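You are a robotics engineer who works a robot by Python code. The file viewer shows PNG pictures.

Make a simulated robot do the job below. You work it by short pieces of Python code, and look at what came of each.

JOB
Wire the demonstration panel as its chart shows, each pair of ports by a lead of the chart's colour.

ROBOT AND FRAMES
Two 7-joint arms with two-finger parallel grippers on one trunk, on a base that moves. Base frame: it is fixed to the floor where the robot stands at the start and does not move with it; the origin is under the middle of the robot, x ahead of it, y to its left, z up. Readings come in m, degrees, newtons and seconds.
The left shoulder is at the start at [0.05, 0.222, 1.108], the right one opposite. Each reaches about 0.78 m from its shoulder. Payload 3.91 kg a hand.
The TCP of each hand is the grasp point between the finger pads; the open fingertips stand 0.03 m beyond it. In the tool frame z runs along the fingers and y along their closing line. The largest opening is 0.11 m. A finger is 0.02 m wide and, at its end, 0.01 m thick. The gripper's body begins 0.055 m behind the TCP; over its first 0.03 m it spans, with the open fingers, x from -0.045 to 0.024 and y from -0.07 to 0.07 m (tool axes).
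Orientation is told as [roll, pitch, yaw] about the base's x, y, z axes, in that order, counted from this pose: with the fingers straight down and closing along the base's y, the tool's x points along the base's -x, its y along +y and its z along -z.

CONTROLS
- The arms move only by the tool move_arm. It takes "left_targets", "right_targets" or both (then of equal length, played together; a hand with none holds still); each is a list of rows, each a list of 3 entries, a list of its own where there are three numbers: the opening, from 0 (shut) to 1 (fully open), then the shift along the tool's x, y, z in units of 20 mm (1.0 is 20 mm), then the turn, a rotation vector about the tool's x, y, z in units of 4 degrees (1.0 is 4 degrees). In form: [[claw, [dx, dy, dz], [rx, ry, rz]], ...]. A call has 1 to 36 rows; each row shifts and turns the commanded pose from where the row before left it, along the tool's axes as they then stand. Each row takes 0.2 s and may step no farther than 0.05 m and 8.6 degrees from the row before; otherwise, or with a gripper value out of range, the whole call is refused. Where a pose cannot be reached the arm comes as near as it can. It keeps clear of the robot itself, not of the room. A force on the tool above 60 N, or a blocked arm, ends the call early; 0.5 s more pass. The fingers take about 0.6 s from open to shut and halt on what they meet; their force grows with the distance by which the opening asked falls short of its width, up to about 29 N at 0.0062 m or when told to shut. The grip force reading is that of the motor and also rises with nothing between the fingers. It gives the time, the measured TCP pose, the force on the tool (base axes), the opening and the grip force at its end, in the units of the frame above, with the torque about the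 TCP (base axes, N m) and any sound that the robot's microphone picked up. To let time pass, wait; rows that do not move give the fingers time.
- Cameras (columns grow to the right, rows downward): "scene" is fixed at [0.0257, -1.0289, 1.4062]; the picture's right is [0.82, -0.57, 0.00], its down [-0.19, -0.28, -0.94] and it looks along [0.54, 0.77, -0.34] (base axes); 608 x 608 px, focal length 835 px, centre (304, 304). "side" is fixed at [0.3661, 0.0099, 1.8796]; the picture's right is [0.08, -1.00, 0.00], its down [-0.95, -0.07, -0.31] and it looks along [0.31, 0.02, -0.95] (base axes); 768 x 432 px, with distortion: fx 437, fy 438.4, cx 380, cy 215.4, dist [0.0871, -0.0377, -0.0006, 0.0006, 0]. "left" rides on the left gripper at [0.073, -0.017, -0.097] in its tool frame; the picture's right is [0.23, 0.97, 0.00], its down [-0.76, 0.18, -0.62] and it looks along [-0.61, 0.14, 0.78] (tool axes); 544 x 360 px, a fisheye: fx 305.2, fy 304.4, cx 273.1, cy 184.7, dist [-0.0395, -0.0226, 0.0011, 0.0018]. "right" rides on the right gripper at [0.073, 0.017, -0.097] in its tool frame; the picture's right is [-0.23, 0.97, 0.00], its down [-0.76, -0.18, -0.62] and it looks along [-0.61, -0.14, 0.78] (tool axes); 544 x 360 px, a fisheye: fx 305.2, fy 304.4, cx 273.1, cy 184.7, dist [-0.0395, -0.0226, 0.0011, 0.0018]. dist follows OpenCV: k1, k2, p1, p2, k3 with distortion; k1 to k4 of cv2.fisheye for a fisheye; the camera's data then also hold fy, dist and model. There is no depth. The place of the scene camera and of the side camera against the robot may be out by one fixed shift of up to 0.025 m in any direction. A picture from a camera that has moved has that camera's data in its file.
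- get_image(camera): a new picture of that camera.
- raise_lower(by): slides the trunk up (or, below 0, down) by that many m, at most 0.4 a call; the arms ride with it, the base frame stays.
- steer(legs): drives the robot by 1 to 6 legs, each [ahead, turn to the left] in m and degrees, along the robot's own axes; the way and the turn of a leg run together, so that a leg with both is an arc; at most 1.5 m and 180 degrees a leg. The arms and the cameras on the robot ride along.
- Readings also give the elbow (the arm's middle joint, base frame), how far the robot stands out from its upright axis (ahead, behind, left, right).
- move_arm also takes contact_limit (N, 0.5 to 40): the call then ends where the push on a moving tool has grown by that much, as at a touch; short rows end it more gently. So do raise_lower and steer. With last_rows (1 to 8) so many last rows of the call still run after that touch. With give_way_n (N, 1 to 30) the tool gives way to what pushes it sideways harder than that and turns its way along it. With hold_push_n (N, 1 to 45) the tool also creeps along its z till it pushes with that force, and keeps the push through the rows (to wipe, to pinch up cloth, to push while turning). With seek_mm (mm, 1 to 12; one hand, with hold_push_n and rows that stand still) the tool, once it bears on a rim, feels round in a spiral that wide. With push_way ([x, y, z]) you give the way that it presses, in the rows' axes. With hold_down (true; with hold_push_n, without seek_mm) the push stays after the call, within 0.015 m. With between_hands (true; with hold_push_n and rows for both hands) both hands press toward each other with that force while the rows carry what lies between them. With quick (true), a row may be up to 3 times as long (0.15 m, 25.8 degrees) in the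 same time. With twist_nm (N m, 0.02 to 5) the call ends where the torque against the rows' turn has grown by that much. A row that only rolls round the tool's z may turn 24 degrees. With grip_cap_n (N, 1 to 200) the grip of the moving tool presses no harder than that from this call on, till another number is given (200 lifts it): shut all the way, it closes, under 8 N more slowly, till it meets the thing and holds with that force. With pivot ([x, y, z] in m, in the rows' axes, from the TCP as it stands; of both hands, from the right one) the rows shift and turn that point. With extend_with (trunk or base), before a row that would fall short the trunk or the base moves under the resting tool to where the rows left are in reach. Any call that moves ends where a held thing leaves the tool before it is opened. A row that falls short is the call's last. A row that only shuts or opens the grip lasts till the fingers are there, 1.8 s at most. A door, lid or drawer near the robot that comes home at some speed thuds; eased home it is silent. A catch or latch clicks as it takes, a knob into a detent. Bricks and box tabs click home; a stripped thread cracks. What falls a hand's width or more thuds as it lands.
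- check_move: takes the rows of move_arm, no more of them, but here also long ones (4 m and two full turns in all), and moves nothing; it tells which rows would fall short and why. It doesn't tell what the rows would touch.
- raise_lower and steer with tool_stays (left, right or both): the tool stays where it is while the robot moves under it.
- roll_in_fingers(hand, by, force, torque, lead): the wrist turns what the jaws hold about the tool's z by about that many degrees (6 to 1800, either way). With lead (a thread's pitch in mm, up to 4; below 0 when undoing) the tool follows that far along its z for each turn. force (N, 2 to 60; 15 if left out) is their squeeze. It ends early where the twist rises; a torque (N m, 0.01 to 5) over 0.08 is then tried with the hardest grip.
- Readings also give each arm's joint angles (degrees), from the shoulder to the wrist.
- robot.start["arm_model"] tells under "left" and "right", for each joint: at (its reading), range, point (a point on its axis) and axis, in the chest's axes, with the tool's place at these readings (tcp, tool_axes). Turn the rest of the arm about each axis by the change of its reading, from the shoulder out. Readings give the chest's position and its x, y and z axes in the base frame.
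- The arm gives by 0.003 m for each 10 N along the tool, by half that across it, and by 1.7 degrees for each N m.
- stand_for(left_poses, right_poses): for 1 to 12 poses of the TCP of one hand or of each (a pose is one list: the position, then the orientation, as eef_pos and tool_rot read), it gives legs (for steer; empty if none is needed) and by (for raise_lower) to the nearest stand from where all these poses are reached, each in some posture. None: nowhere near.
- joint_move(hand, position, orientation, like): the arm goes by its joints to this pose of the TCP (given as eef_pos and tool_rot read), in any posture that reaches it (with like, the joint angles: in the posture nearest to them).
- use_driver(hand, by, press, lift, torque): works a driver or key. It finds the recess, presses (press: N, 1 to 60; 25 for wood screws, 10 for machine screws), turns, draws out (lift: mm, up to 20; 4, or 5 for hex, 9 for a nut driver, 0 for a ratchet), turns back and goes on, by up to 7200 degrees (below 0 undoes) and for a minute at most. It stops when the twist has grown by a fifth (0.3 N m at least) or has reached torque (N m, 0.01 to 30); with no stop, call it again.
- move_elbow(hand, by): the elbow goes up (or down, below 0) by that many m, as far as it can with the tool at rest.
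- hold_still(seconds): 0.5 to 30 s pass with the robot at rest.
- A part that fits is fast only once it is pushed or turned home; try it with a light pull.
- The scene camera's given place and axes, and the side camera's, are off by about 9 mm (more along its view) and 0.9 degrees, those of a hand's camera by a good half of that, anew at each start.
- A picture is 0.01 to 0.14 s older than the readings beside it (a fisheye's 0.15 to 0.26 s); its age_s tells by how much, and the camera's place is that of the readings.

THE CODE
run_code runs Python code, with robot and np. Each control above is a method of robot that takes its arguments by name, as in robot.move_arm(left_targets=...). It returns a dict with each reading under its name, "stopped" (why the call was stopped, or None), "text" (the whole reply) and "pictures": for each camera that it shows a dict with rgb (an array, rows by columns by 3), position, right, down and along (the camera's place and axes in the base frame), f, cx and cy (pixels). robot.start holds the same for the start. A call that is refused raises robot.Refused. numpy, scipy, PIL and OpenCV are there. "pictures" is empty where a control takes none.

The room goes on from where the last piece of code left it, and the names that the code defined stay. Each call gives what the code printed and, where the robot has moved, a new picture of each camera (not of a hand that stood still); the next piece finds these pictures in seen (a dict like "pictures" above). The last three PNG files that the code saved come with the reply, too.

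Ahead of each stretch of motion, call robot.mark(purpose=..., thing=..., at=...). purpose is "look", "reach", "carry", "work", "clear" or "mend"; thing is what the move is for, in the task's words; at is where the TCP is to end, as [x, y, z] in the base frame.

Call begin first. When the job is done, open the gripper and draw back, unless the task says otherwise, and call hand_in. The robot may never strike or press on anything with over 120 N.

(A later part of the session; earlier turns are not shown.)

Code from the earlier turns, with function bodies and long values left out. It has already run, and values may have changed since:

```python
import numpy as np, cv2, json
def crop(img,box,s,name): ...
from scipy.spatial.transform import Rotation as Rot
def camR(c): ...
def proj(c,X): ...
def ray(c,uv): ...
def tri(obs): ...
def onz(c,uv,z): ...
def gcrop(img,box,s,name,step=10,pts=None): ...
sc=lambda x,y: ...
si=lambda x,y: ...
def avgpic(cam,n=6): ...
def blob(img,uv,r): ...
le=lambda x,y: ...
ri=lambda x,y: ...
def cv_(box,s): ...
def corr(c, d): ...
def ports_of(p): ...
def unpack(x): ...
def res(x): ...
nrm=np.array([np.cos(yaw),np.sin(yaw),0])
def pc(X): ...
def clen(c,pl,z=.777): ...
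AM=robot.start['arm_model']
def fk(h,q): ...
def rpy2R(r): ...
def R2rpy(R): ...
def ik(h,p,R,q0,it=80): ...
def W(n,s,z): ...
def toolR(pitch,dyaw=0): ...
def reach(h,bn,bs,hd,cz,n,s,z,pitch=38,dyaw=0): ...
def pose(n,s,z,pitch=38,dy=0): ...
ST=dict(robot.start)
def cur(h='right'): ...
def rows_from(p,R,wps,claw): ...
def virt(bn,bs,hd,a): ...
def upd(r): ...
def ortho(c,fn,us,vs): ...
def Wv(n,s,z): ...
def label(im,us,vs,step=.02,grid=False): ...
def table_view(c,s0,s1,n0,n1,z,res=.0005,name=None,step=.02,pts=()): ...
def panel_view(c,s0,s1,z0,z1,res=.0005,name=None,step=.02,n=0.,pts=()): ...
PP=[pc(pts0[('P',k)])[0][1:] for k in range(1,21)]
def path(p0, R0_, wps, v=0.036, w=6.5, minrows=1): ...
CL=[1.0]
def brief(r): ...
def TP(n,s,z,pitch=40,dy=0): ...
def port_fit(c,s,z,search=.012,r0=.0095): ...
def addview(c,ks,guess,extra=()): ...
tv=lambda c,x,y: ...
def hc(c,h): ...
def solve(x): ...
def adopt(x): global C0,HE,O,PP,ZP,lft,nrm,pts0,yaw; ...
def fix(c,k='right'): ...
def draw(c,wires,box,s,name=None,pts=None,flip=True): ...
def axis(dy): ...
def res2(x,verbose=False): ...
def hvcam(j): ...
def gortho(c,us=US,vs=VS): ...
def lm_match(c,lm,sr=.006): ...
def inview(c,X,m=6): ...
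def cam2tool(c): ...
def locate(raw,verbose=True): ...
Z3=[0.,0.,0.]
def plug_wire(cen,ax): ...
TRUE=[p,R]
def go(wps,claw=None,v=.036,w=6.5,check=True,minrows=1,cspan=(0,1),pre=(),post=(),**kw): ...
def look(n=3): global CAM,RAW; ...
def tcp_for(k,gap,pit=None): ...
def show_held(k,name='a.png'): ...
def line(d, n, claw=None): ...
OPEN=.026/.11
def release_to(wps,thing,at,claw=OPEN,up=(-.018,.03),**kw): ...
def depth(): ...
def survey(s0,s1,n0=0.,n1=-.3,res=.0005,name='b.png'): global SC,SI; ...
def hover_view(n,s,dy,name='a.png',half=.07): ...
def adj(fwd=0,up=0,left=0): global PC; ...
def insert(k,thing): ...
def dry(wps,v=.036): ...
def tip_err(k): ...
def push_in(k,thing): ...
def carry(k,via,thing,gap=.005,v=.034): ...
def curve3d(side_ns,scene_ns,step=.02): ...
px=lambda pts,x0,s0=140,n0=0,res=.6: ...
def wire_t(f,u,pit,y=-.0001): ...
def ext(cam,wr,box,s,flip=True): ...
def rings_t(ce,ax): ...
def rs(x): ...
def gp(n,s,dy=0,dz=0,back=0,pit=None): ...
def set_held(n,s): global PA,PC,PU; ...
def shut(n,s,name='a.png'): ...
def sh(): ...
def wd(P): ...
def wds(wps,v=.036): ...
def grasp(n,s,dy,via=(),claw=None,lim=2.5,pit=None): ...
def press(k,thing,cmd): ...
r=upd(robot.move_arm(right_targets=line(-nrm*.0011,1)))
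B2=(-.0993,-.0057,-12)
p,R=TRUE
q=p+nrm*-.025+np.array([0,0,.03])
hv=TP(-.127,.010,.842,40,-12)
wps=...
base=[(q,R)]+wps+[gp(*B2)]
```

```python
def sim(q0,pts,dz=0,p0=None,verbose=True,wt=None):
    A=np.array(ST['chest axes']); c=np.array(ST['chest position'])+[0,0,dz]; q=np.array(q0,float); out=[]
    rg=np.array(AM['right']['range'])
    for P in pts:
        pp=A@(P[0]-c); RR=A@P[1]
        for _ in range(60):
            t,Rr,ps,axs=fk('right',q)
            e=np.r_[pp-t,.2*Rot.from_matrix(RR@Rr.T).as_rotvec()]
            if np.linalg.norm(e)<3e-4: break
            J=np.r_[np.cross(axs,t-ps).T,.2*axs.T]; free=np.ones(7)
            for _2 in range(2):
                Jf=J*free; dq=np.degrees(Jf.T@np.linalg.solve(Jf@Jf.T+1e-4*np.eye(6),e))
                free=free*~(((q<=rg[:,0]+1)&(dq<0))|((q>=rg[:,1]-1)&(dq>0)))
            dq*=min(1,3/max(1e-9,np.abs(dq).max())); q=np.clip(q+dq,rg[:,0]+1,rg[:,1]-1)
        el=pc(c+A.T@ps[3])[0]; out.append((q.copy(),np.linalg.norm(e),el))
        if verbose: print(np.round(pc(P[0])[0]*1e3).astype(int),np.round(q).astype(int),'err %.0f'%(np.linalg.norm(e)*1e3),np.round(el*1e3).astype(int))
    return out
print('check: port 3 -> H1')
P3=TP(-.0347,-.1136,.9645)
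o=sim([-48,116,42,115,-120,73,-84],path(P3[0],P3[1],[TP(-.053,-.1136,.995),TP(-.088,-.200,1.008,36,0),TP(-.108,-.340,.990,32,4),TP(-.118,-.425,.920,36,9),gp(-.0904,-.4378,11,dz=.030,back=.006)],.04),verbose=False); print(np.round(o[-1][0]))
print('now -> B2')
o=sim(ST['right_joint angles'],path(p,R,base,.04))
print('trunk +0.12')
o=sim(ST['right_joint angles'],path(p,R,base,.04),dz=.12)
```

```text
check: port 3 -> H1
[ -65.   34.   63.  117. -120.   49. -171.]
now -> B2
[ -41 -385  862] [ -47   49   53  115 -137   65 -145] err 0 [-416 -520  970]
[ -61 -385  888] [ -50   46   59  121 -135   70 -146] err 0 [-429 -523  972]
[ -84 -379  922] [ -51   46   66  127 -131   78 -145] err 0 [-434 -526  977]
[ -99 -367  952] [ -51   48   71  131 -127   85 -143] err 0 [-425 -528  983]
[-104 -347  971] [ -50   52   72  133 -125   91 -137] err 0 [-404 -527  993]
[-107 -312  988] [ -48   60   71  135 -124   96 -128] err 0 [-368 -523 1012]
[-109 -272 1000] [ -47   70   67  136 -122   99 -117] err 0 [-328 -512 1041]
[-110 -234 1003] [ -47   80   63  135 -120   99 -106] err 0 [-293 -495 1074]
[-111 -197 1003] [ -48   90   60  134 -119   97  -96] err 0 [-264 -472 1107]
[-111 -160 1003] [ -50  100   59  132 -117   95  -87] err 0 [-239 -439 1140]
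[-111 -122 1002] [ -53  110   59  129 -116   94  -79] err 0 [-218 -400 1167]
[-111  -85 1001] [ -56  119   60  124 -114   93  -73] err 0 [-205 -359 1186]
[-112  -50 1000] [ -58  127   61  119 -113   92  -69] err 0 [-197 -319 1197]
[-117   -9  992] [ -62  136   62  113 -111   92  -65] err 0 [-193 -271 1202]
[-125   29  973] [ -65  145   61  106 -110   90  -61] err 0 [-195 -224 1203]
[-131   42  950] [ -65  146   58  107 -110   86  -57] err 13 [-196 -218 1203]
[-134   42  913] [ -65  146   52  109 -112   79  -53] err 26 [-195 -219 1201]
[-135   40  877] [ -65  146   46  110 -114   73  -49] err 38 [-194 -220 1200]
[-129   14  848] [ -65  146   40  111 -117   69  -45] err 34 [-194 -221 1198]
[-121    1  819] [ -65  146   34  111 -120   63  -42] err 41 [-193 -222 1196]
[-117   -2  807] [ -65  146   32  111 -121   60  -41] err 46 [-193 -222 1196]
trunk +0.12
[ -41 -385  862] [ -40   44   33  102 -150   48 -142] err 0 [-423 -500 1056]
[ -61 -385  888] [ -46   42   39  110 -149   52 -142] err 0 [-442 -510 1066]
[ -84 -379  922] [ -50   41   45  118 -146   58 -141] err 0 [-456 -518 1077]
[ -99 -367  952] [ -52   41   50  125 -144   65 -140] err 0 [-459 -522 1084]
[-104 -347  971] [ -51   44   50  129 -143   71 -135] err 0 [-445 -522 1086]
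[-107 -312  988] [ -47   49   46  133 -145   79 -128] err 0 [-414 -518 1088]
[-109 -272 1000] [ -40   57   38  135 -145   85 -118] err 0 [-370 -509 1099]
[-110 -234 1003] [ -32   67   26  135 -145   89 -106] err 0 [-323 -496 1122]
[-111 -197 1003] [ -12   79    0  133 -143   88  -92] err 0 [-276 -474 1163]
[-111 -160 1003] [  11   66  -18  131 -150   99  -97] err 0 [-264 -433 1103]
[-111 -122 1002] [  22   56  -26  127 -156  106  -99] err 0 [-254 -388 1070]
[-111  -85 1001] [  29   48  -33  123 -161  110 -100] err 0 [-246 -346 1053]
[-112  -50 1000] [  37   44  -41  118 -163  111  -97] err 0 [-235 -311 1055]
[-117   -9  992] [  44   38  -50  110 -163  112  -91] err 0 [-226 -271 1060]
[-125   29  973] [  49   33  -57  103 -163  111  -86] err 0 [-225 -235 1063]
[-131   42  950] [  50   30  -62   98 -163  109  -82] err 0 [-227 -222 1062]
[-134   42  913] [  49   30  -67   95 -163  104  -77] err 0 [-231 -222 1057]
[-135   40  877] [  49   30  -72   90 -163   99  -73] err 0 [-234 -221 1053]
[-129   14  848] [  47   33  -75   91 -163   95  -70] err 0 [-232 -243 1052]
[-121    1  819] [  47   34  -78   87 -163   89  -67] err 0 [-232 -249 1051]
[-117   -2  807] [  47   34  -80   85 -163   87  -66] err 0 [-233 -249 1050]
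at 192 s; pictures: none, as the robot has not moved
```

```python
def PT(k,gap=.006): return TP(-.048-gap,PP[k-1][0],PP[k-1][1]+.024)
def OUT(k): return TP(-.055,PP[k-1][0],PP[k-1][1]+.054)
SEQ=[('B2',[(q,R)]+wps+[gp(*B2)]),
('19',[TP(-.135,.030,.86,40,-12),TP(-.150,.030,.95,36,-14),TP(-.140,-.120,1.0,30,-20),TP(-.135,-.300,.97,28,-15),TP(-.120,-.355,.88,36,-4),PT(19),PT(19,-.014)]),
('I1',[OUT(19),TP(-.105,-.440,.89,40,-3),gp(-.102,-.514,-7,dz=.03),gp(-.102,-.514,-7)]),
('5',[TP(-.125,-.500,.87,36,-5),TP(-.120,-.400,.98,32,0),TP(-.110,-.260,1.0,34,0),PT(5),PT(5,-.014)]),
('I2',[OUT(5),TP(-.100,-.300,1.005,34,-5),TP(-.115,-.470,.94,34,-20),gp(-.09,-.53,-30,dz=.03),gp(-.09,-.53,-30)]),
('7',[TP(-.115,-.500,.87,36,-20),TP(-.115,-.400,.97,34,-8),TP(-.095,-.320,.98,38,0),PT(7),PT(7,-.014)]),
('H2',[OUT(7),TP(-.100,-.400,.98,34,0),gp(-.112,-.474,5,dz=.05),gp(-.112,-.474,5)]),
('11',[TP(-.125,-.485,.88,38,3),TP(-.100,-.497,.955,40,0),PT(11),PT(11,-.014)]),
('B1',[OUT(11),TP(-.100,-.400,1.01,36,0),TP(-.105,-.200,1.01,36,3),TP(-.112,-.020,1.0,40,10),TP(-.130,.050,.93,40,20),gp(-.1,.03,25,dz=.03),gp(-.1,.03,25)]),
('10',[TP(-.135,.045,.88,40,15),TP(-.135,.010,.98,36,0),TP(-.125,-.200,1.01,32,-10),TP(-.115,-.400,.99,34,-5),PT(10),PT(10,-.014)]),
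('A2',[OUT(10),TP(-.100,-.380,1.01,36,0),TP(-.105,-.200,1.01,36,0),TP(-.105,.020,1.0,40,0),TP(-.10,.085,.92,40,0),gp(-.06,.068,0,dz=.03),gp(-.06,.068,0)]),
('8',[TP(-.11,.08,.88,40,0),TP(-.130,.030,.98,36,-5),TP(-.125,-.170,1.01,32,-10),TP(-.110,-.310,.99,34,-5),PT(8),PT(8,-.014)]),
('A1',[OUT(8),TP(-.105,-.200,1.01,36,3),TP(-.112,.0,1.0,40,15),TP(-.130,.070,.92,40,30),gp(-.11,.06,35,dz=.03),gp(-.11,.06,35)]),
('9',[TP(-.135,.06,.88,40,25),TP(-.135,.010,.98,36,5),TP(-.125,-.200,1.01,32,-10),TP(-.115,-.380,.99,34,-5),PT(9),PT(9,-.014)])]
def simall(dz,seq=SEQ,q0=None,P=None):
    qq=ST['right_joint angles'] if q0 is None else q0; P=P or (TRUE[0],TRUE[1])
    for nm,w_ in seq:
        o=sim(qq,path(P[0],P[1],w_,.04),dz=dz,verbose=False); qq=o[-1][0]; P=w_[-1]
        print('  %-3s'%nm,np.round(qq).astype(int),'maxerr %.0f'%(max(a[1] for a in o)*1e3),'elbow z min %.0f'%(min(a[2][2] for a in o)*1e3),'maxstep %.0f'%np.abs(np.diff([a[0] for a in o],axis=0)).max())
for dz in (.06,.09,.125):
    print(dz); simall(dz)
```

```text
0.06
  B2  [ -65  146   24  111 -126   49  -37] maxerr 82 elbow z min 1015 maxstep 14
  19  [ -44   54   34  110 -149   56 -131] maxerr 81 elbow z min 1029 maxstep 16
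  I1  [ -60   32   51  103 -137   39 -155] maxerr 0 elbow z min 1031 maxstep 7
  5   [ -65   93   53  120 -136   71  -95] maxerr 0 elbow z min 1040 maxstep 10
  I2  [ -51   33   48  104 -158   56 -125] maxerr 0 elbow z min 1002 maxstep 10
  7   [ -59   68   56  120 -135   69 -122] maxerr 0 elbow z min 1012 maxstep 9
  H2  [ -60   30   50  107 -128   37 -171] maxerr 0 elbow z min 1030 maxstep 10
  11  [ -62   48   74  101 -116   59 -166] maxerr 0 elbow z min 1036 maxstep 8
  B1  [ -65  146   19  111 -152   35  -48] maxerr 63 elbow z min 1075 maxstep 9
  10  [ -38   44   67  107 -129   75 -168] maxerr 59 elbow z min 994 maxstep 18
  A2  [ -65  146   26  104 -128   39  -50] maxerr 108 elbow z min 1003 maxstep 18
  8   [ -44   56   53  118 -136   74 -138] maxerr 103 elbow z min 1038 maxstep 15
  A1  [ -65  146   21  110 -156   30  -53] maxerr 69 elbow z min 1044 maxstep 12
  9   [ -37   45   62  112 -133   77 -160] maxerr 62 elbow z min 994 maxstep 17
0.09
  B2  [ -65  146   21  111 -128   44  -35] maxerr 102 elbow z min 1036 maxstep 18
  19  [ -42   54   28  106 -152   52 -128] maxerr 100 elbow z min 1055 maxstep 20
  I1  [ -59   33   45   99 -140   33 -151] maxerr 0 elbow z min 1059 maxstep 7
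  5   [ -60   96   41  118 -139   66  -89] maxerr 0 elbow z min 1069 maxstep 12
  I2  [ -47   32   44   99 -161   52 -125] maxerr 0 elbow z min 1017 maxstep 12
  7   [ -55   67   48  119 -140   65 -120] maxerr 0 elbow z min 1027 maxstep 9
  H2  [ -58   30   45  102 -130   32 -171] maxerr 0 elbow z min 1051 maxstep 10
  11  [ -61   48   68  100 -118   55 -165] maxerr 0 elbow z min 1058 maxstep 7
  B1  [ -65  146   17  111 -155   32  -45] maxerr 86 elbow z min 1100 maxstep 10
  10  [ -45   44   63  106 -129   66 -164] maxerr 81 elbow z min 1040 maxstep 20
  A2  [ -65  146   24  104 -130   36  -48] maxerr 129 elbow z min 1047 maxstep 19
  8   [ -44   54   49  117 -139   69 -137] maxerr 123 elbow z min 1064 maxstep 18
  A1  [ -65  146   18  110 -160   27  -49] maxerr 92 elbow z min 1070 maxstep 15
  9   [ -42   45   58  111 -133   69 -157] maxerr 85 elbow z min 1036 maxstep 20
0.125
  B2  [  47   34  -81   84 -163   86  -66] maxerr 0 elbow z min 1052 maxstep 23
  19  [ 100   96 -146  101 -163   35  -79] maxerr 7 elbow z min 1056 maxstep 68
  I1  [ 117  138 -146   93 -153   23 -128] maxerr 1 elbow z min 1120 maxstep 16
  5   [  90   83 -114  116 -145   64  -86] maxerr 0 elbow z min 1134 maxstep 10
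  I2  [ 128  140 -146   93 -163   44 -110] maxerr 3 elbow z min 1080 maxstep 15
  7   [ 112  108 -131  116 -144   56 -109] maxerr 0 elbow z min 1089 maxstep 9
  H2  [ 117  141 -145   96 -139   20 -153] maxerr 0 elbow z min 1112 maxstep 10
  11  [  97  126 -115   98 -115   34 -154] maxerr 0 elbow z min 1122 maxstep 9
  B1  [  72   39 -121   92 -161   55  -67] maxerr 0 elbow z min 1145 maxstep 10
  10  [  91  122 -113  103 -124   34 -138] maxerr 0 elbow z min 1149 maxstep 10
  A2  [  69   24 -112   68 -144   65  -65] maxerr 0 elbow z min 1120 maxstep 9
  8   [  88  110 -113  114 -142   46 -108] maxerr 0 elbow z min 1126 maxstep 10
  A1  [  67   40 -113   90 -163   49  -79] maxerr 0 elbow z min 1129 maxstep 9
  9   [  83  117 -110  108 -133   35 -122] maxerr 0 elbow z min 1134 maxstep 10
at 192 s; pictures: none, as the robot has not moved
```

```python
def elb(q0,P,by,dz=0):
    A=np.array(ST['chest axes']); c=np.array(ST['chest position'])+[0,0,dz]; q=np.array(q0,float); rg=np.array(AM['right']['range'])
    z0=fk('right',q)[2][3][2]
    for _ in range(400):
        t,Rr,ps,axs=fk('right',q)
        if (ps[3][2]-z0)*np.sign(by)>=abs(by): break
        J=np.r_[np.cross(axs,t-ps).T,.2*axs.T]; nv=np.linalg.svd(J)[2][-1]
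        g=(fk('right',q+nv*.1)[2][3][2]-ps[3][2]); qn=q+nv*np.sign(g*by)*1.0
        if np.any(qn<rg[:,0]+1) or np.any(qn>rg[:,1]-1): print('limit',np.round(qn)); break
        q=sim(qn,[P],dz=dz,verbose=False)[0][0]
    return q
pts=path(p,R,[(q,R)]+wps+[gp(*B2)],.04)
for dz in (0,.04):
  o=sim(ST['right_joint angles'],pts,dz=dz,verbose=False)
  for i,by in [(1,-.06),(6,-.06),(6,-.1),(7,-.08),(8,-.08),(8,-.12)]:
    q1=elb(o[i][0],pts[i],by,dz); o2=sim(q1,pts[i+1:],dz=dz,verbose=False)
    print(dz,i,by,np.round(o[i][0]).astype(int),'->',np.round(q1).astype(int),'end',np.round(o2[-1][0]).astype(int),'err %.0f'%(max(a[1] for a in o2)*1e3),'elbow z min %.0f'%(min(a[2][2] for a in o2)*1e3))
```

```text
0 1 -0.06 [ -50   46   59  121 -135   70 -146] -> [ -33   39   57  121 -140   81 -157] end [ -65  146   32  111 -121   60  -41] err 46 elbow z min 918
0 6 -0.06 [ -47   70   67  136 -122   99 -117] -> [ -18   62   47  136 -129  110 -125] end [ -65  146   32  111 -121   60  -41] err 46 elbow z min 1025
limit [ -11.   59.   43.  136. -132.  114. -129.]
0 6 -0.1 [ -47   70   67  136 -122   99 -117] -> [ -11   59   43  136 -132  114 -128] end [  65   42  -87  102 -147   98  -65] err 0 elbow z min 1000
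0 7 -0.08 [ -47   80   63  135 -120   99 -106] -> [  -2   66   28  135 -130  114 -117] end [  65   42  -87  102 -147   98  -65] err 0 elbow z min 1007
0 8 -0.08 [ -48   90   60  134 -119   97  -96] -> [  15   73    5  134 -128  112 -106] end [  65   42  -87  102 -147   98  -65] err 0 elbow z min 1007
limit [  16.   69.    6.  134. -131.  114. -108.]
0 8 -0.12 [ -48   90   60  134 -119   97  -96] -> [  16   70    6  134 -130  114 -108] end [  65   42  -87  102 -147   98  -65] err 0 elbow z min 1007
0.04 1 -0.06 [ -49   45   52  118 -140   64 -144] -> [ -34   35   52  118 -144   74 -158] end [ -65  146   27  111 -124   53  -38] err 69 elbow z min 950
0.04 6 -0.06 [ -46   66   58  137 -129   94 -116] -> [ -24   57   44  137 -135  104 -126] end [ -65  146   27  111 -124   53  -38] err 69 elbow z min 1038
0.04 6 -0.1 [ -46   66   58  137 -129   94 -116] -> [ -12   50   39  137 -141  111 -134] end [  55   40  -80   97 -155   96  -68] err 0 elbow z min 982
0.04 7 -0.08 [ -45   77   53  136 -127   94 -104] -> [ -11   63   29  136 -136  108 -116] end [  55   40  -80   97 -155   96  -68] err 0 elbow z min 1008
0.04 8 -0.08 [ -45   88   48  135 -126   92  -93] -> [   3   72    8  135 -134  105 -104] end [  55   40  -80   97 -155   96  -68] err 0 elbow z min 1008
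0.04 8 -0.12 [ -45   88   48  135 -126   92  -93] -> [   6   64    9  135 -139  111 -110] end [  55   40  -80   97 -155   96  -68] err 0 elbow z min 1008
at 192 s; pictures: none, as the robot has not moved
```

```python
for dz in (0,.05,.09):
    o=sim(ST['right_joint angles'],pts,dz=dz,verbose=False)
    q1=elb(o[8][0],pts[8],-.08,dz); o2=sim(q1,pts[9:],dz=dz,verbose=False)
    print(dz,np.round(q1),np.round(o2[-1][0])); simall(dz,SEQ[1:],o2[-1][0],pts[-1])
```

```text
0 [  15.   73.    5.  134. -128.  112. -106.] [  65.   42.  -87.  102. -147.   98.  -65.]
  19  [  88  111 -111  116 -139   48 -111] maxerr 0 elbow z min 1009 maxstep 13
  I1  [  92  137 -121  111 -136   30 -130] maxerr 0 elbow z min 1089 maxstep 8
  5   [  54   88  -52  121 -129   81 -104] maxerr 0 elbow z min 1098 maxstep 10
  I2  [  80  125 -118  111 -150   44  -86] maxerr 0 elbow z min 1101 maxstep 11
  7   [  54  112  -63  121 -120   57 -112] maxerr 0 elbow z min 1131 maxstep 10
  H2  [  86  136 -121  114 -133   22 -138] maxerr 0 elbow z min 1110 maxstep 10
  11  [  59  130  -81  102  -88   33 -158] maxerr 0 elbow z min 1123 maxstep 12
  B1  [ -65  146   26  112 -144   45  -55] maxerr 20 elbow z min 1176 maxstep 31
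  10  [ -29   47   72  108 -130   89 -171] maxerr 18 elbow z min 928 maxstep 14
  A2  [ -65  146   33  103 -123   48  -56] maxerr 72 elbow z min 941 maxstep 13
  8   [ -42   60   62  119 -129   83 -141] maxerr 68 elbow z min 990 maxstep 12
  A1  [ -65  146   27  111 -147   38  -61] maxerr 25 elbow z min 998 maxstep 12
  9   [ -29   49   67  113 -132   90 -163] maxerr 21 elbow z min 931 maxstep 15
0.05 [   0.   72.    8.  135. -135.  104. -103.] [  52.   39.  -78.   96. -158.   95.  -69.]
  19  [  68  104 -105  111 -152   39  -91] maxerr 0 elbow z min 1010 maxstep 13
  I1  [  85  127 -131  105 -163   21  -96] maxerr 0 elbow z min 1155 maxstep 8
  5   [ -23  103    7  120 -131   65  -88] maxerr 0 elbow z min 1171 maxstep 18
  I2  [  72  115 -125  105 -163   39  -64] maxerr 0 elbow z min 1177 maxstep 21
  7   [  39  111  -61  121 -130   48 -100] maxerr 0 elbow z min 1187 maxstep 10
  H2  [  88  130 -132  108 -157   16 -114] maxerr 0 elbow z min 1148 maxstep 12
  11  [  16  130  -78  102 -117   -3 -109] maxerr 0 elbow z min 1162 maxstep 15
  B1  [ -65  146   20  111 -150   37  -49] maxerr 55 elbow z min 1243 maxstep 15
  10  [ -37   44   68  108 -129   77 -168] maxerr 51 elbow z min 983 maxstep 17
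  A2  [ -65  146   27  104 -127   41  -51] maxerr 102 elbow z min 992 maxstep 16
  8   [ -42   55   54  119 -135   76 -140] maxerr 97 elbow z min 1023 maxstep 15
  A1  [ -65  146   21  110 -155   31  -54] maxerr 61 elbow z min 1029 maxstep 12
  9   [ -35   45   63  112 -133   79 -161] maxerr 55 elbow z min 981 maxstep 17
0.09 [  -8.   72.    6.  135. -141.   97. -100.] [  46.   36.  -75.   90. -163.   91.  -70.]
  19  [  79   99 -121  106 -160   37  -84] maxerr 0 elbow z min 1025 maxstep 21
  I1  [ 100  129 -142   99 -163   21 -104] maxerr 0 elbow z min 1147 maxstep 11
  5   [  53   86  -69  118 -141   70  -94] maxerr 0 elbow z min 1163 maxstep 13
  I2  [ 107  125 -145   99 -163   42  -85] maxerr 0 elbow z min 1131 maxstep 24
  7   [  80  106  -99  119 -138   54 -105] maxerr 0 elbow z min 1143 maxstep 11
  H2  [ 104  134 -141  102 -149   18 -132] maxerr 0 elbow z min 1132 maxstep 10
  11  [  62  123  -97  100 -105   21 -144] maxerr 0 elbow z min 1145 maxstep 10
  B1  [  53   46  -88   98 -163   63  -89] maxerr 0 elbow z min 1064 maxstep 11
  10  [  54  121  -91  106 -121   22 -123] maxerr 0 elbow z min 1065 maxstep 10
  A2  [  53   28  -79   74 -160   77  -82] maxerr 0 elbow z min 1036 maxstep 10
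  8   [  46  112  -77  117 -137   40  -99] maxerr 0 elbow z min 1039 maxstep 13
  A1  [  48   44  -80   96 -163   58 -103] maxerr 0 elbow z min 1035 maxstep 11
  9   [  48  119  -85  111 -131   26 -108] maxerr 0 elbow z min 1048 maxstep 12
at 192 s; pictures: none, as the robot has not moved
```

```python
P1=TP(-.088,-.378,.882,38,0)
o=sim(ST['right_joint angles'],path(p,R,[(p+nrm*-.018+np.array([0,0,.02]),R),P1],.036),verbose=False); q1=o[-1][0]; print(np.round(q1))
for DZ in (.12,.13):
  P2=(P1[0]+[0,0,DZ],P1[1])
  for name,w_ in [('a',[TP(-.110,-.240,1.003,36,-3),TP(-.112,-.050,1.000,40,-6),TP(-.130,.042,.955,40,-10),TP(-.135,.042,.885,40,-12),hv,gp(*B2)]),
                ('b',[TP(-.135,-.260,.985,38,-3),TP(-.150,-.080,.975,40,-6),TP(-.145,.035,.935,40,-10),TP(-.135,.042,.880,40,-12),hv,gp(*B2)]),
                ('c',[TP(-.135,-.260,.975,44,0),TP(-.150,-.080,.965,44,0),TP(-.145,.035,.930,42,-6),TP(-.135,.042,.880,40,-12),hv,gp(*B2)])]:
    o=sim(q1,path(P2[0],P2[1],w_,.04),dz=DZ,verbose=False)
    print(DZ,name,np.round(o[-1][0]),'err %.0f'%(max(a[1] for a in o)*1e3),'maxstep %.0f'%np.abs(np.diff([a[0] for a in o],axis=0)).max(),'min elbow',min(a[2][2] for a in o))
```

```text
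[ -51.   44.   60.  126. -135.   73. -144.]
0.12 a [  47.   34.  -80.   85. -163.   87.  -66.] err 0 maxstep 33 min elbow 1.0502099088727372
0.12 b [  47.   34.  -80.   85. -163.   87.  -66.] err 0 maxstep 20 min elbow 1.0502831595540694
0.12 c [ -65.  146.   18.  111. -130.   40.  -33.] err 124 maxstep 30 min elbow 1.0636525220234387
0.13 a [  47.   33.  -81.   83. -163.   85.  -66.] err 0 maxstep 28 min elbow 1.0587319943922706
0.13 b [  47.   33.  -81.   83. -163.   85.  -66.] err 0 maxstep 18 min elbow 1.0587320131295632
0.13 c [ -65.  146.   17.  111. -131.   39.  -32.] err 131 maxstep 36 min elbow 1.079320939593828
at 192 s; pictures: none, as the robot has not moved
```

```python
DZ=.125
robot.mark(purpose='clear',thing='green plug in port 20',at=list(map(float,P1[0]+[0,0,DZ])))
r=upd(robot.move_arm(right_targets=[[OPEN,Z3,Z3]])); CL[0]=OPEN
p,R=TRUE
r=go([(p+nrm*-.018+np.array([0,0,.02]),R),P1])
r=upd(robot.raise_lower(by=DZ)); brief(r); print(r['text'][:300])
TRUE[:]=list(cur()); look()
wps=[TP(-.135,-.260,.985,38,-3),TP(-.150,-.080,.975,40,-6),TP(-.145,.035,.935,40,-10),TP(-.135,.042,.875,40,-12),TP(-.126,.008,.835,40,-12)]
print(dry(wps+[gp(*B2)],.04))
o=sim(ST['right_joint angles'],path(TRUE[0],TRUE[1],wps,.04),verbose=False); print(np.round(o[-1][0]),ST['trunk travel left (down, up)'])
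```

```text
t 194.9 nsz [ -89.5 -376.3  884.4] rpy [ -0.  -38.1  -0.1] F [0.1 0.1 0.4] open 0.026 grip 0.0 stop None
   > right joints allow a turn about the tool's z of: [360.0, -30.0]
t 197.0 nsz [ -90.3 -376.  1009.7] rpy [ -0.  -38.1  -0.1] F [ 0.5 -0.5 -0.2] open 0.026 grip 0.1 stop None
t: 197.0
left_eef_pos: [0.2623, 0.3978, 1.3002]
left_tool_rot: [0.1, -0.1, 55.3]
left_contact_force: [0.5, 0.2, 0.1]
left_wrist_torque: [-0.02, 0.01, -0.01]
left_opening: 0.11
left_grip_force: 0.0
left_joint angles: [118.5, 31.8, -76.8, 92.5, -61.9, 115.2, -109.8]
left_elbow: [0.011, 0.4461, 1.3591]
fix [4, 5, 6, 7, 8, 9, 10, 11, 19, 20, 't5', 't6', 't7', 't11', 't17', 't18', 't19', 't20', 't27', 't28', 't29', 't30'] rms 0.14 TCP [ -90.3 -377.5 1006.9] rpy [  0.07 -37.95  -0.21]
every row is in reach
[  47.   34.  -77.   88. -163.   91.  -68.] [-0.472, 0.011]
at 197 s; pictures: scene, right, left, side
```

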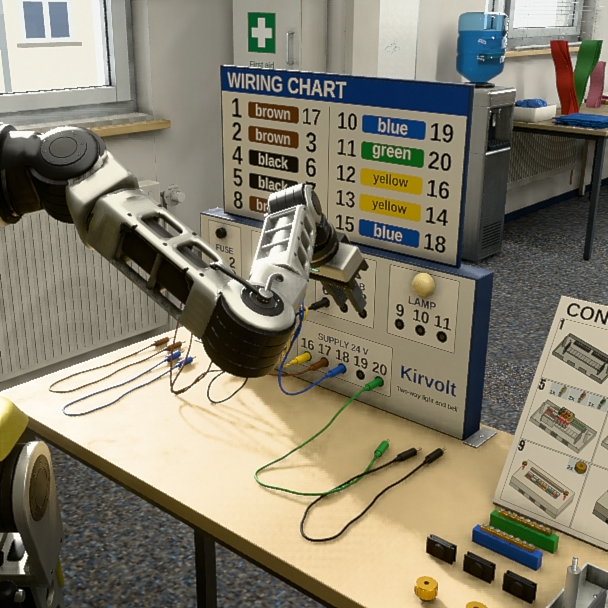

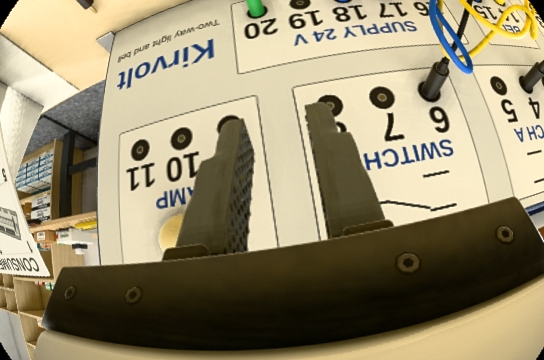

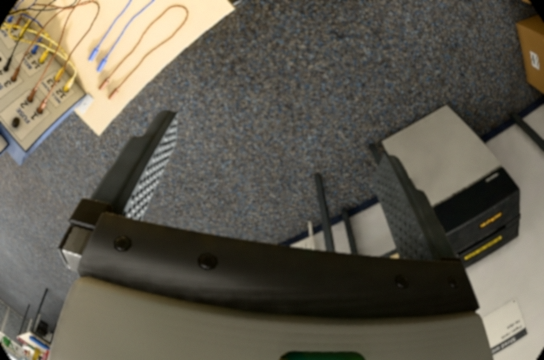

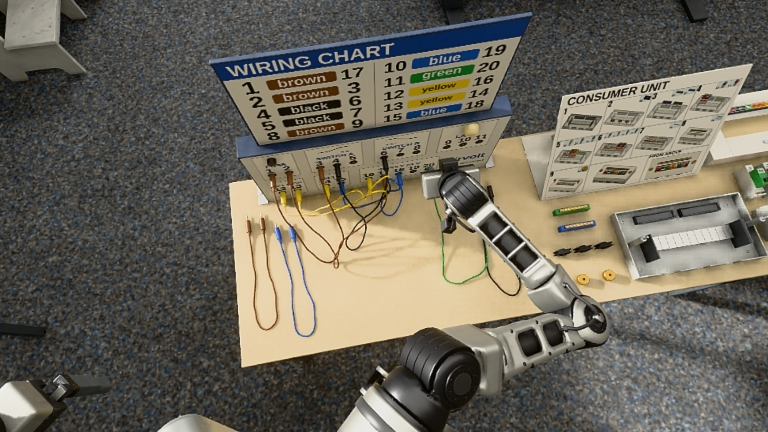

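```python
robot.mark(purpose='reach',thing='first plug of the blue lead',at=list(map(float,gp(*B2)[0])))
r=go(wps,claw=.030/.11,v=.04)
look(); hover_view(B2[0],B2[1],4); print(ST['right_joint angles'],pc(np.array(ST['right_elbow'])))
```

```text
t 200.8 nsz [-124.5    9.2  838.8] rpy [ -0.1 -39.9 -12. ] F [-0.   0.4  0.6] open 0.0356 grip 0.1 stop None
   > right joints allow a turn about the tool's z of: [240.0, -140.0]
no landmarks
[58.4, 34.3, -93.3, 88.2, -153.0, 87.8, -59.4] [[-0.2119 -0.229   1.0949]]
at 201 s; pictures: scene, right, side, a.png
```

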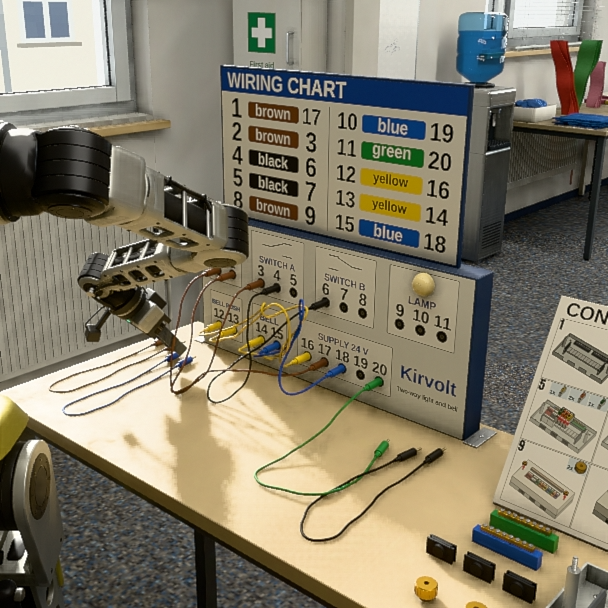

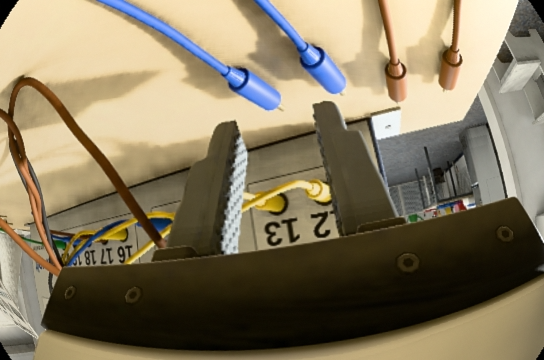

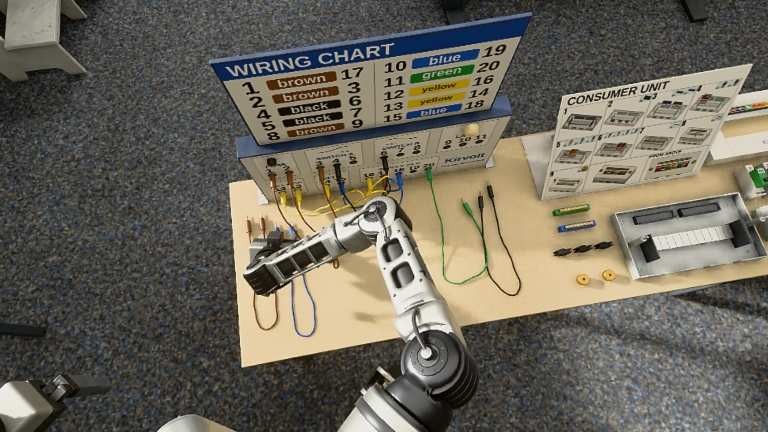

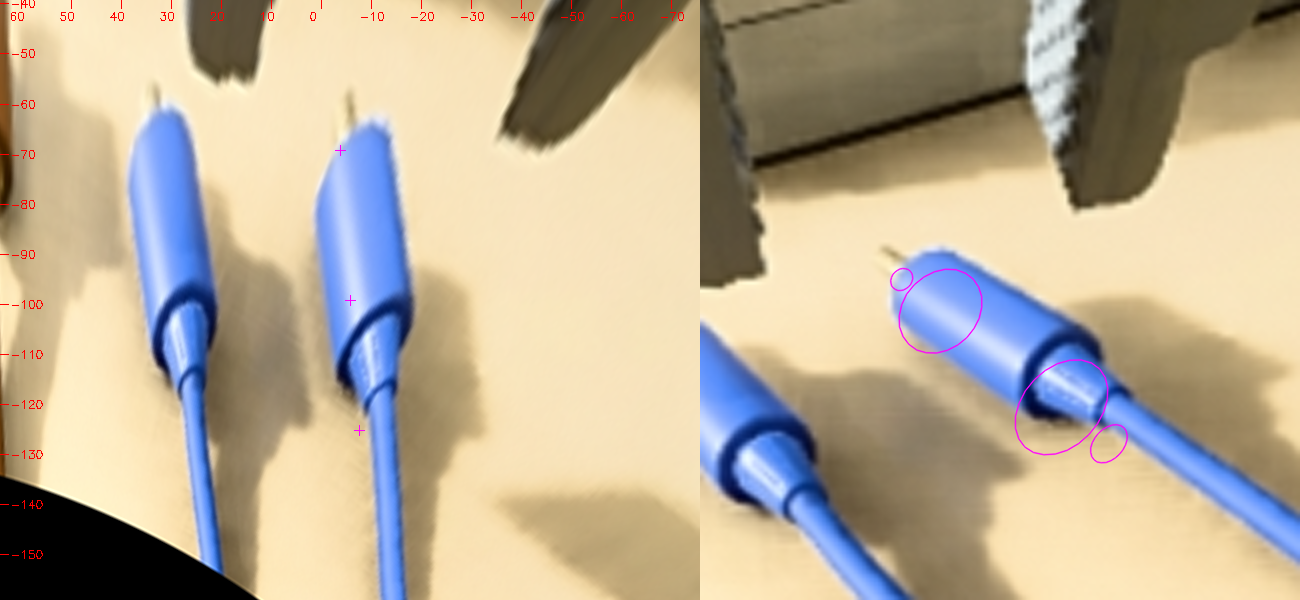

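```python
def look_z(dz=-.0023):
    global CAM
    look(); c=dict(CAM); c['position']=np.array(CAM['position'])+[0,0,dz]; CAM=c; TRUE[0]=TRUE[0]+[0,0,dz]
look_z(); print(pc(TRUE[0])); hover_view(-.0965,-.0066,5)
```

```text
fix [16] rms 0.11 TCP [-125.6    9.6  836.3] rpy [  0.15 -39.53 -12.  ]
[[-0.1256  0.0096  0.834 ]]
at 201 s; pictures: a.png
```

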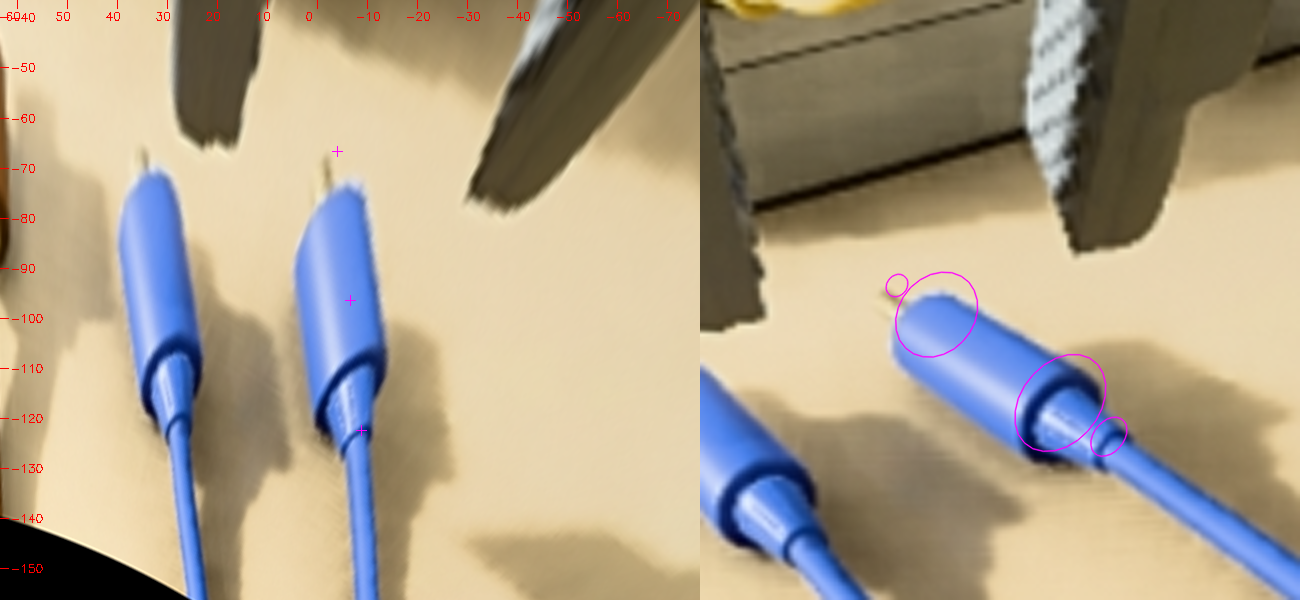

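```python
TRUE[0]=TRUE[0]+[0,0,.0023]
B2=(-.0968,-.0063,-9)
robot.mark(purpose='reach',thing='first plug of the blue lead',at=list(map(float,gp(*B2)[0])))
CL[0]=.028/.11
ok=grasp(*B2)
if ok: shut(*B2[:2])
```

```text
t 203.4 nsz [-116.1   -4.3  808.4] rpy [  0.  -40.5  -8.8] F [0.3 0.  0.5] open 0.0275 grip 0.0 stop stopped in row 10 (right hand): the force on the tool changed by as much as was asked; the commanded pose now lies on the row's line, as far along as the tool got
   > right joints allow a turn about the tool's z of: [240.0, -140.0]
   > stopped in row 10 (right hand): the force on the tool changed by as much as was asked; the commanded pose now lies on the row's line, as far along as the tool got
fix [13, 20] rms 0.06 TCP [-115.5   -3.7  807.8] rpy [  0.09 -40.3   -8.9 ]
z 0.8077981661491799 table 0.807
t 203.9 nsz [-116.1   -4.3  808.6] rpy [  0.  -40.5  -8.8] F [0.4 0.1 0.6] open 0.0118 grip 29.5 stop None
   > right joints allow a turn about the tool's z of: [240.0, -140.0]
fix [20] rms 0.10 TCP [-115.6   -3.3  808.8] rpy [  0.27 -40.33  -9.03]
held: fwd 19.0 up -23.8 pitch 40.33
at 204 s; pictures: scene, right, side, a.png
```

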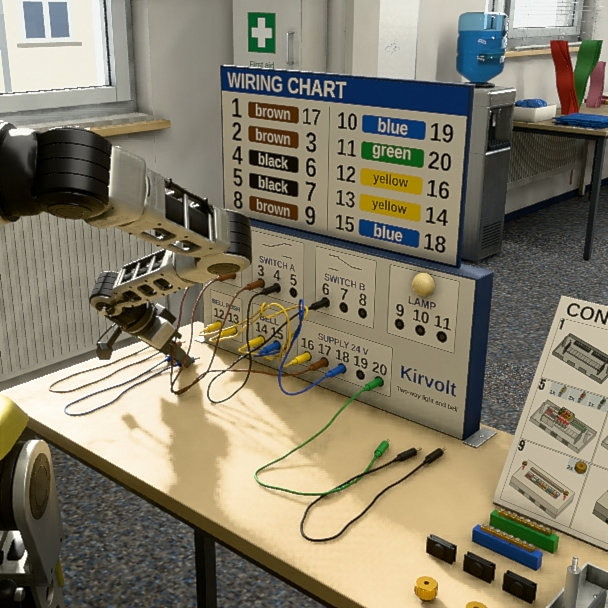

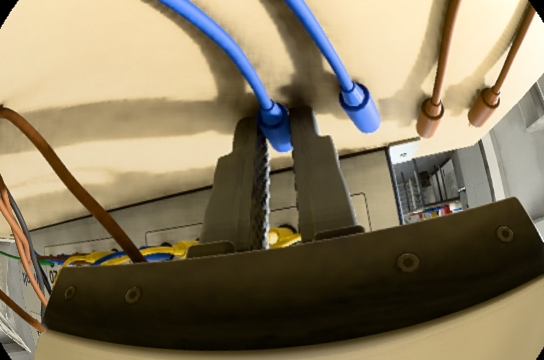

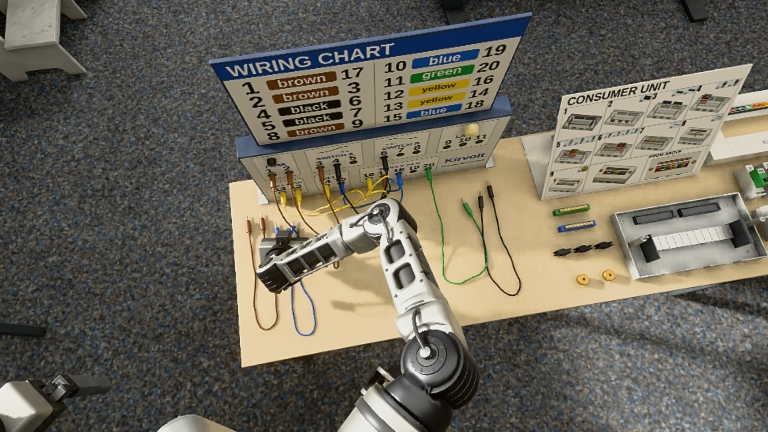

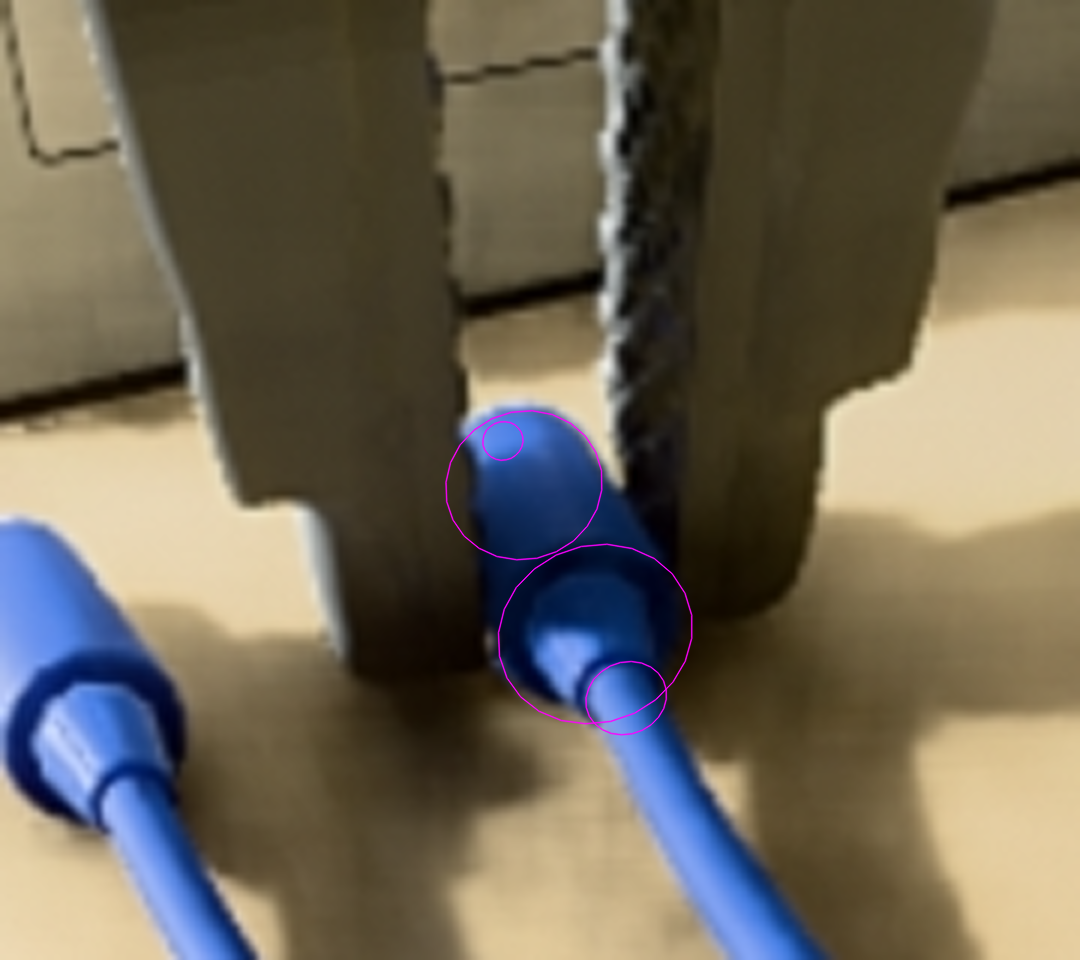

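```python
adj(fwd=1.7)
def test(w_,v=.036):
    o=sim(ST['right_joint angles'],path(TRUE[0],TRUE[1],w_,v),verbose=False)
    print(dry(w_,v)); print('sim end',np.round(o[-1][0]),'err %.0f'%(max(a[1] for a in o)*1e3),'maxstep %.0f'%np.abs(np.diff([a[0] for a in o],axis=0)).max(),'wd min',min(wds(w_,v)),'rows',len(o))
via=[TP(-.140,.008,.838,39,-11),TP(-.180,-.010,.905,34,-18),TP(-.192,-.130,.935,26,-28),TP(-.178,-.280,.915,24,-24),TP(-.135,-.352,.872,34,-8),TP(-.095,-.350,.855,40,-1)]
test(via+[tcp_for(19,.006)])
```

```text
right hand would fall short: row 17 (row 17: joint 3, 5 at its end (1 is at the shoulder); short by 0.027 m and 5.0 degrees; another posture of the ar
sim end [ 101.  100. -146.  105. -163.   37.  -82.] err 14 maxstep 52 wd min 262 rows 19
at 204 s; pictures: scene, side
```

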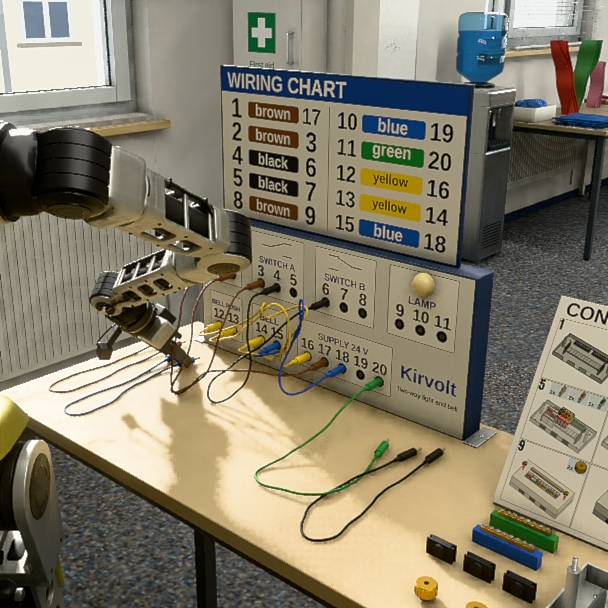

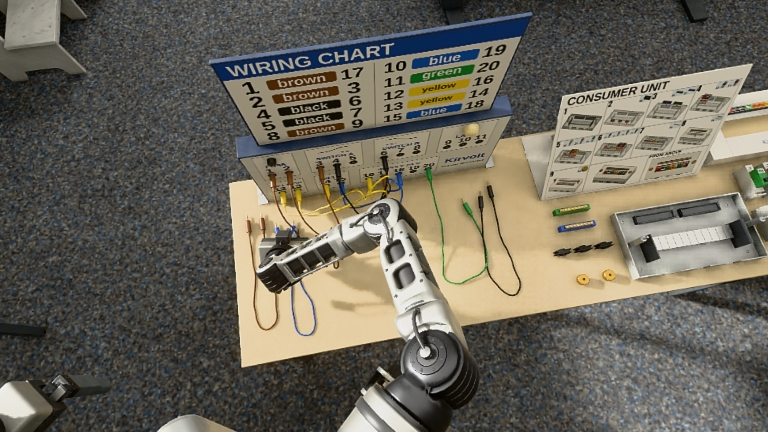

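```python
o=sim(ST['right_joint angles'],path(TRUE[0],TRUE[1],via+[tcp_for(19,.006),tcp_for(19,-.014)],.036))
for name,v_ in [('b',[TP(-.140,.008,.838,39,-11),TP(-.175,-.010,.915,38,-12),TP(-.180,-.130,.950,34,-12),TP(-.165,-.280,.935,34,-8),TP(-.125,-.352,.885,38,-3),TP(-.090,-.350,.858,40,0)]),
                ('c',[TP(-.140,.008,.838,39,-11),TP(-.170,-.010,.920,40,-10),TP(-.165,-.130,.965,40,-6),TP(-.150,-.280,.950,40,-3),TP(-.120,-.352,.895,40,0),TP(-.088,-.350,.860,40,0)]),
                ('d',[TP(-.140,.008,.838,39,-11),TP(-.175,-.010,.915,36,-5),TP(-.180,-.130,.950,32,4),TP(-.165,-.280,.935,32,8),TP(-.125,-.352,.885,38,4),TP(-.090,-.350,.858,40,0)])]:
    print(name); test(v_+[tcp_for(19,.006),tcp_for(19,-.016)])
```

```text
[-123    1  817] [  57   35  -95   87 -156   83  -60] err 0 [-213 -237 1089]
[-141    8  839] [  58   35  -93   91 -153   89  -58] err 0 [-211 -233 1094]
[-161    4  870] [  59   36  -91   99 -149   96  -56] err 0 [-206 -238 1103]
[-177   -6  898] [  61   38  -88  105 -145  101  -54] err 0 [-202 -246 1111]
[-183  -21  913] [  61   41  -86  109 -141  104  -52] err 0 [-199 -260 1117]
[-188  -51  924] [  60   47  -84  115 -138  105  -50] err 0 [-197 -289 1124]
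[-191  -88  931] [  59   55  -82  122 -136  104  -48] err 0 [-200 -327 1136]
[-192 -125  935] [  57   63  -81  127 -133  101  -47] err 0 [-207 -365 1150]
[-191 -158  934] [  56   70  -81  130 -134   96  -49] err 0 [-219 -399 1166]
[-189 -193  931] [  54   78  -82  133 -135   90  -52] err 0 [-235 -432 1185]
[-186 -227  926] [  52   86  -84  135 -137   83  -55] err 0 [-254 -460 1207]
[-182 -258  920] [  50   93  -86  135 -139   76  -58] err 0 [-273 -480 1228]
[-177 -287  913] [  48   98  -88  134 -142   68  -61] err 0 [-289 -494 1245]
[-166 -317  901] [  45  102  -92  131 -151   59  -62] err 0 [-301 -502 1259]
[-151 -342  885] [  42  103  -96  127 -161   51  -61] err 0 [-305 -504 1264]
[-134 -352  871] [ 101  113 -144  122 -163   52  -85] err 0 [-366 -536 1196]
[-109 -351  858] [ 103  111 -146  116 -163   45  -89] err 10 [-354 -531 1193]
[ -78 -348  854] [ 102  104 -146  110 -163   40  -86] err 13 [-326 -518 1202]
[ -48 -346  853] [ 100   98 -146  104 -163   36  -81] err 9 [-298 -500 1210]
[ -37 -346  853] [  99   96 -146  101 -163   35  -79] err 7 [-290 -494 1212]
b
right hand would fall short: row 16, 17 (row 16: joint 3, 5 at its end (1 is at the shoulder); short by 0.009 m and 1.0 degrees; another posture of th
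sim end [  99.   95. -146.  101. -163.   35.  -79.] err 12 maxstep 34 wd min 241 rows 19
c
right hand would fall short: row 17, 18 (row 17: joint 3, 5 at its end (1 is at the shoulder); short by 0.006 m and 0.0 degrees; another posture of th
sim end [  99.   95. -146.  101. -163.   35.  -79.] err 12 maxstep 35 wd min 237 rows 20
d
right hand would fall short: row 17 (row 17: joint 3, 5 at its end (1 is at the shoulder); short by 0.035 m and 2.0 degrees; another posture of the ar
sim end [  99.   95. -146.  101. -163.   35.  -79.] err 12 maxstep 21 wd min 239 rows 19
at 204 s; pictures: scene, side
```

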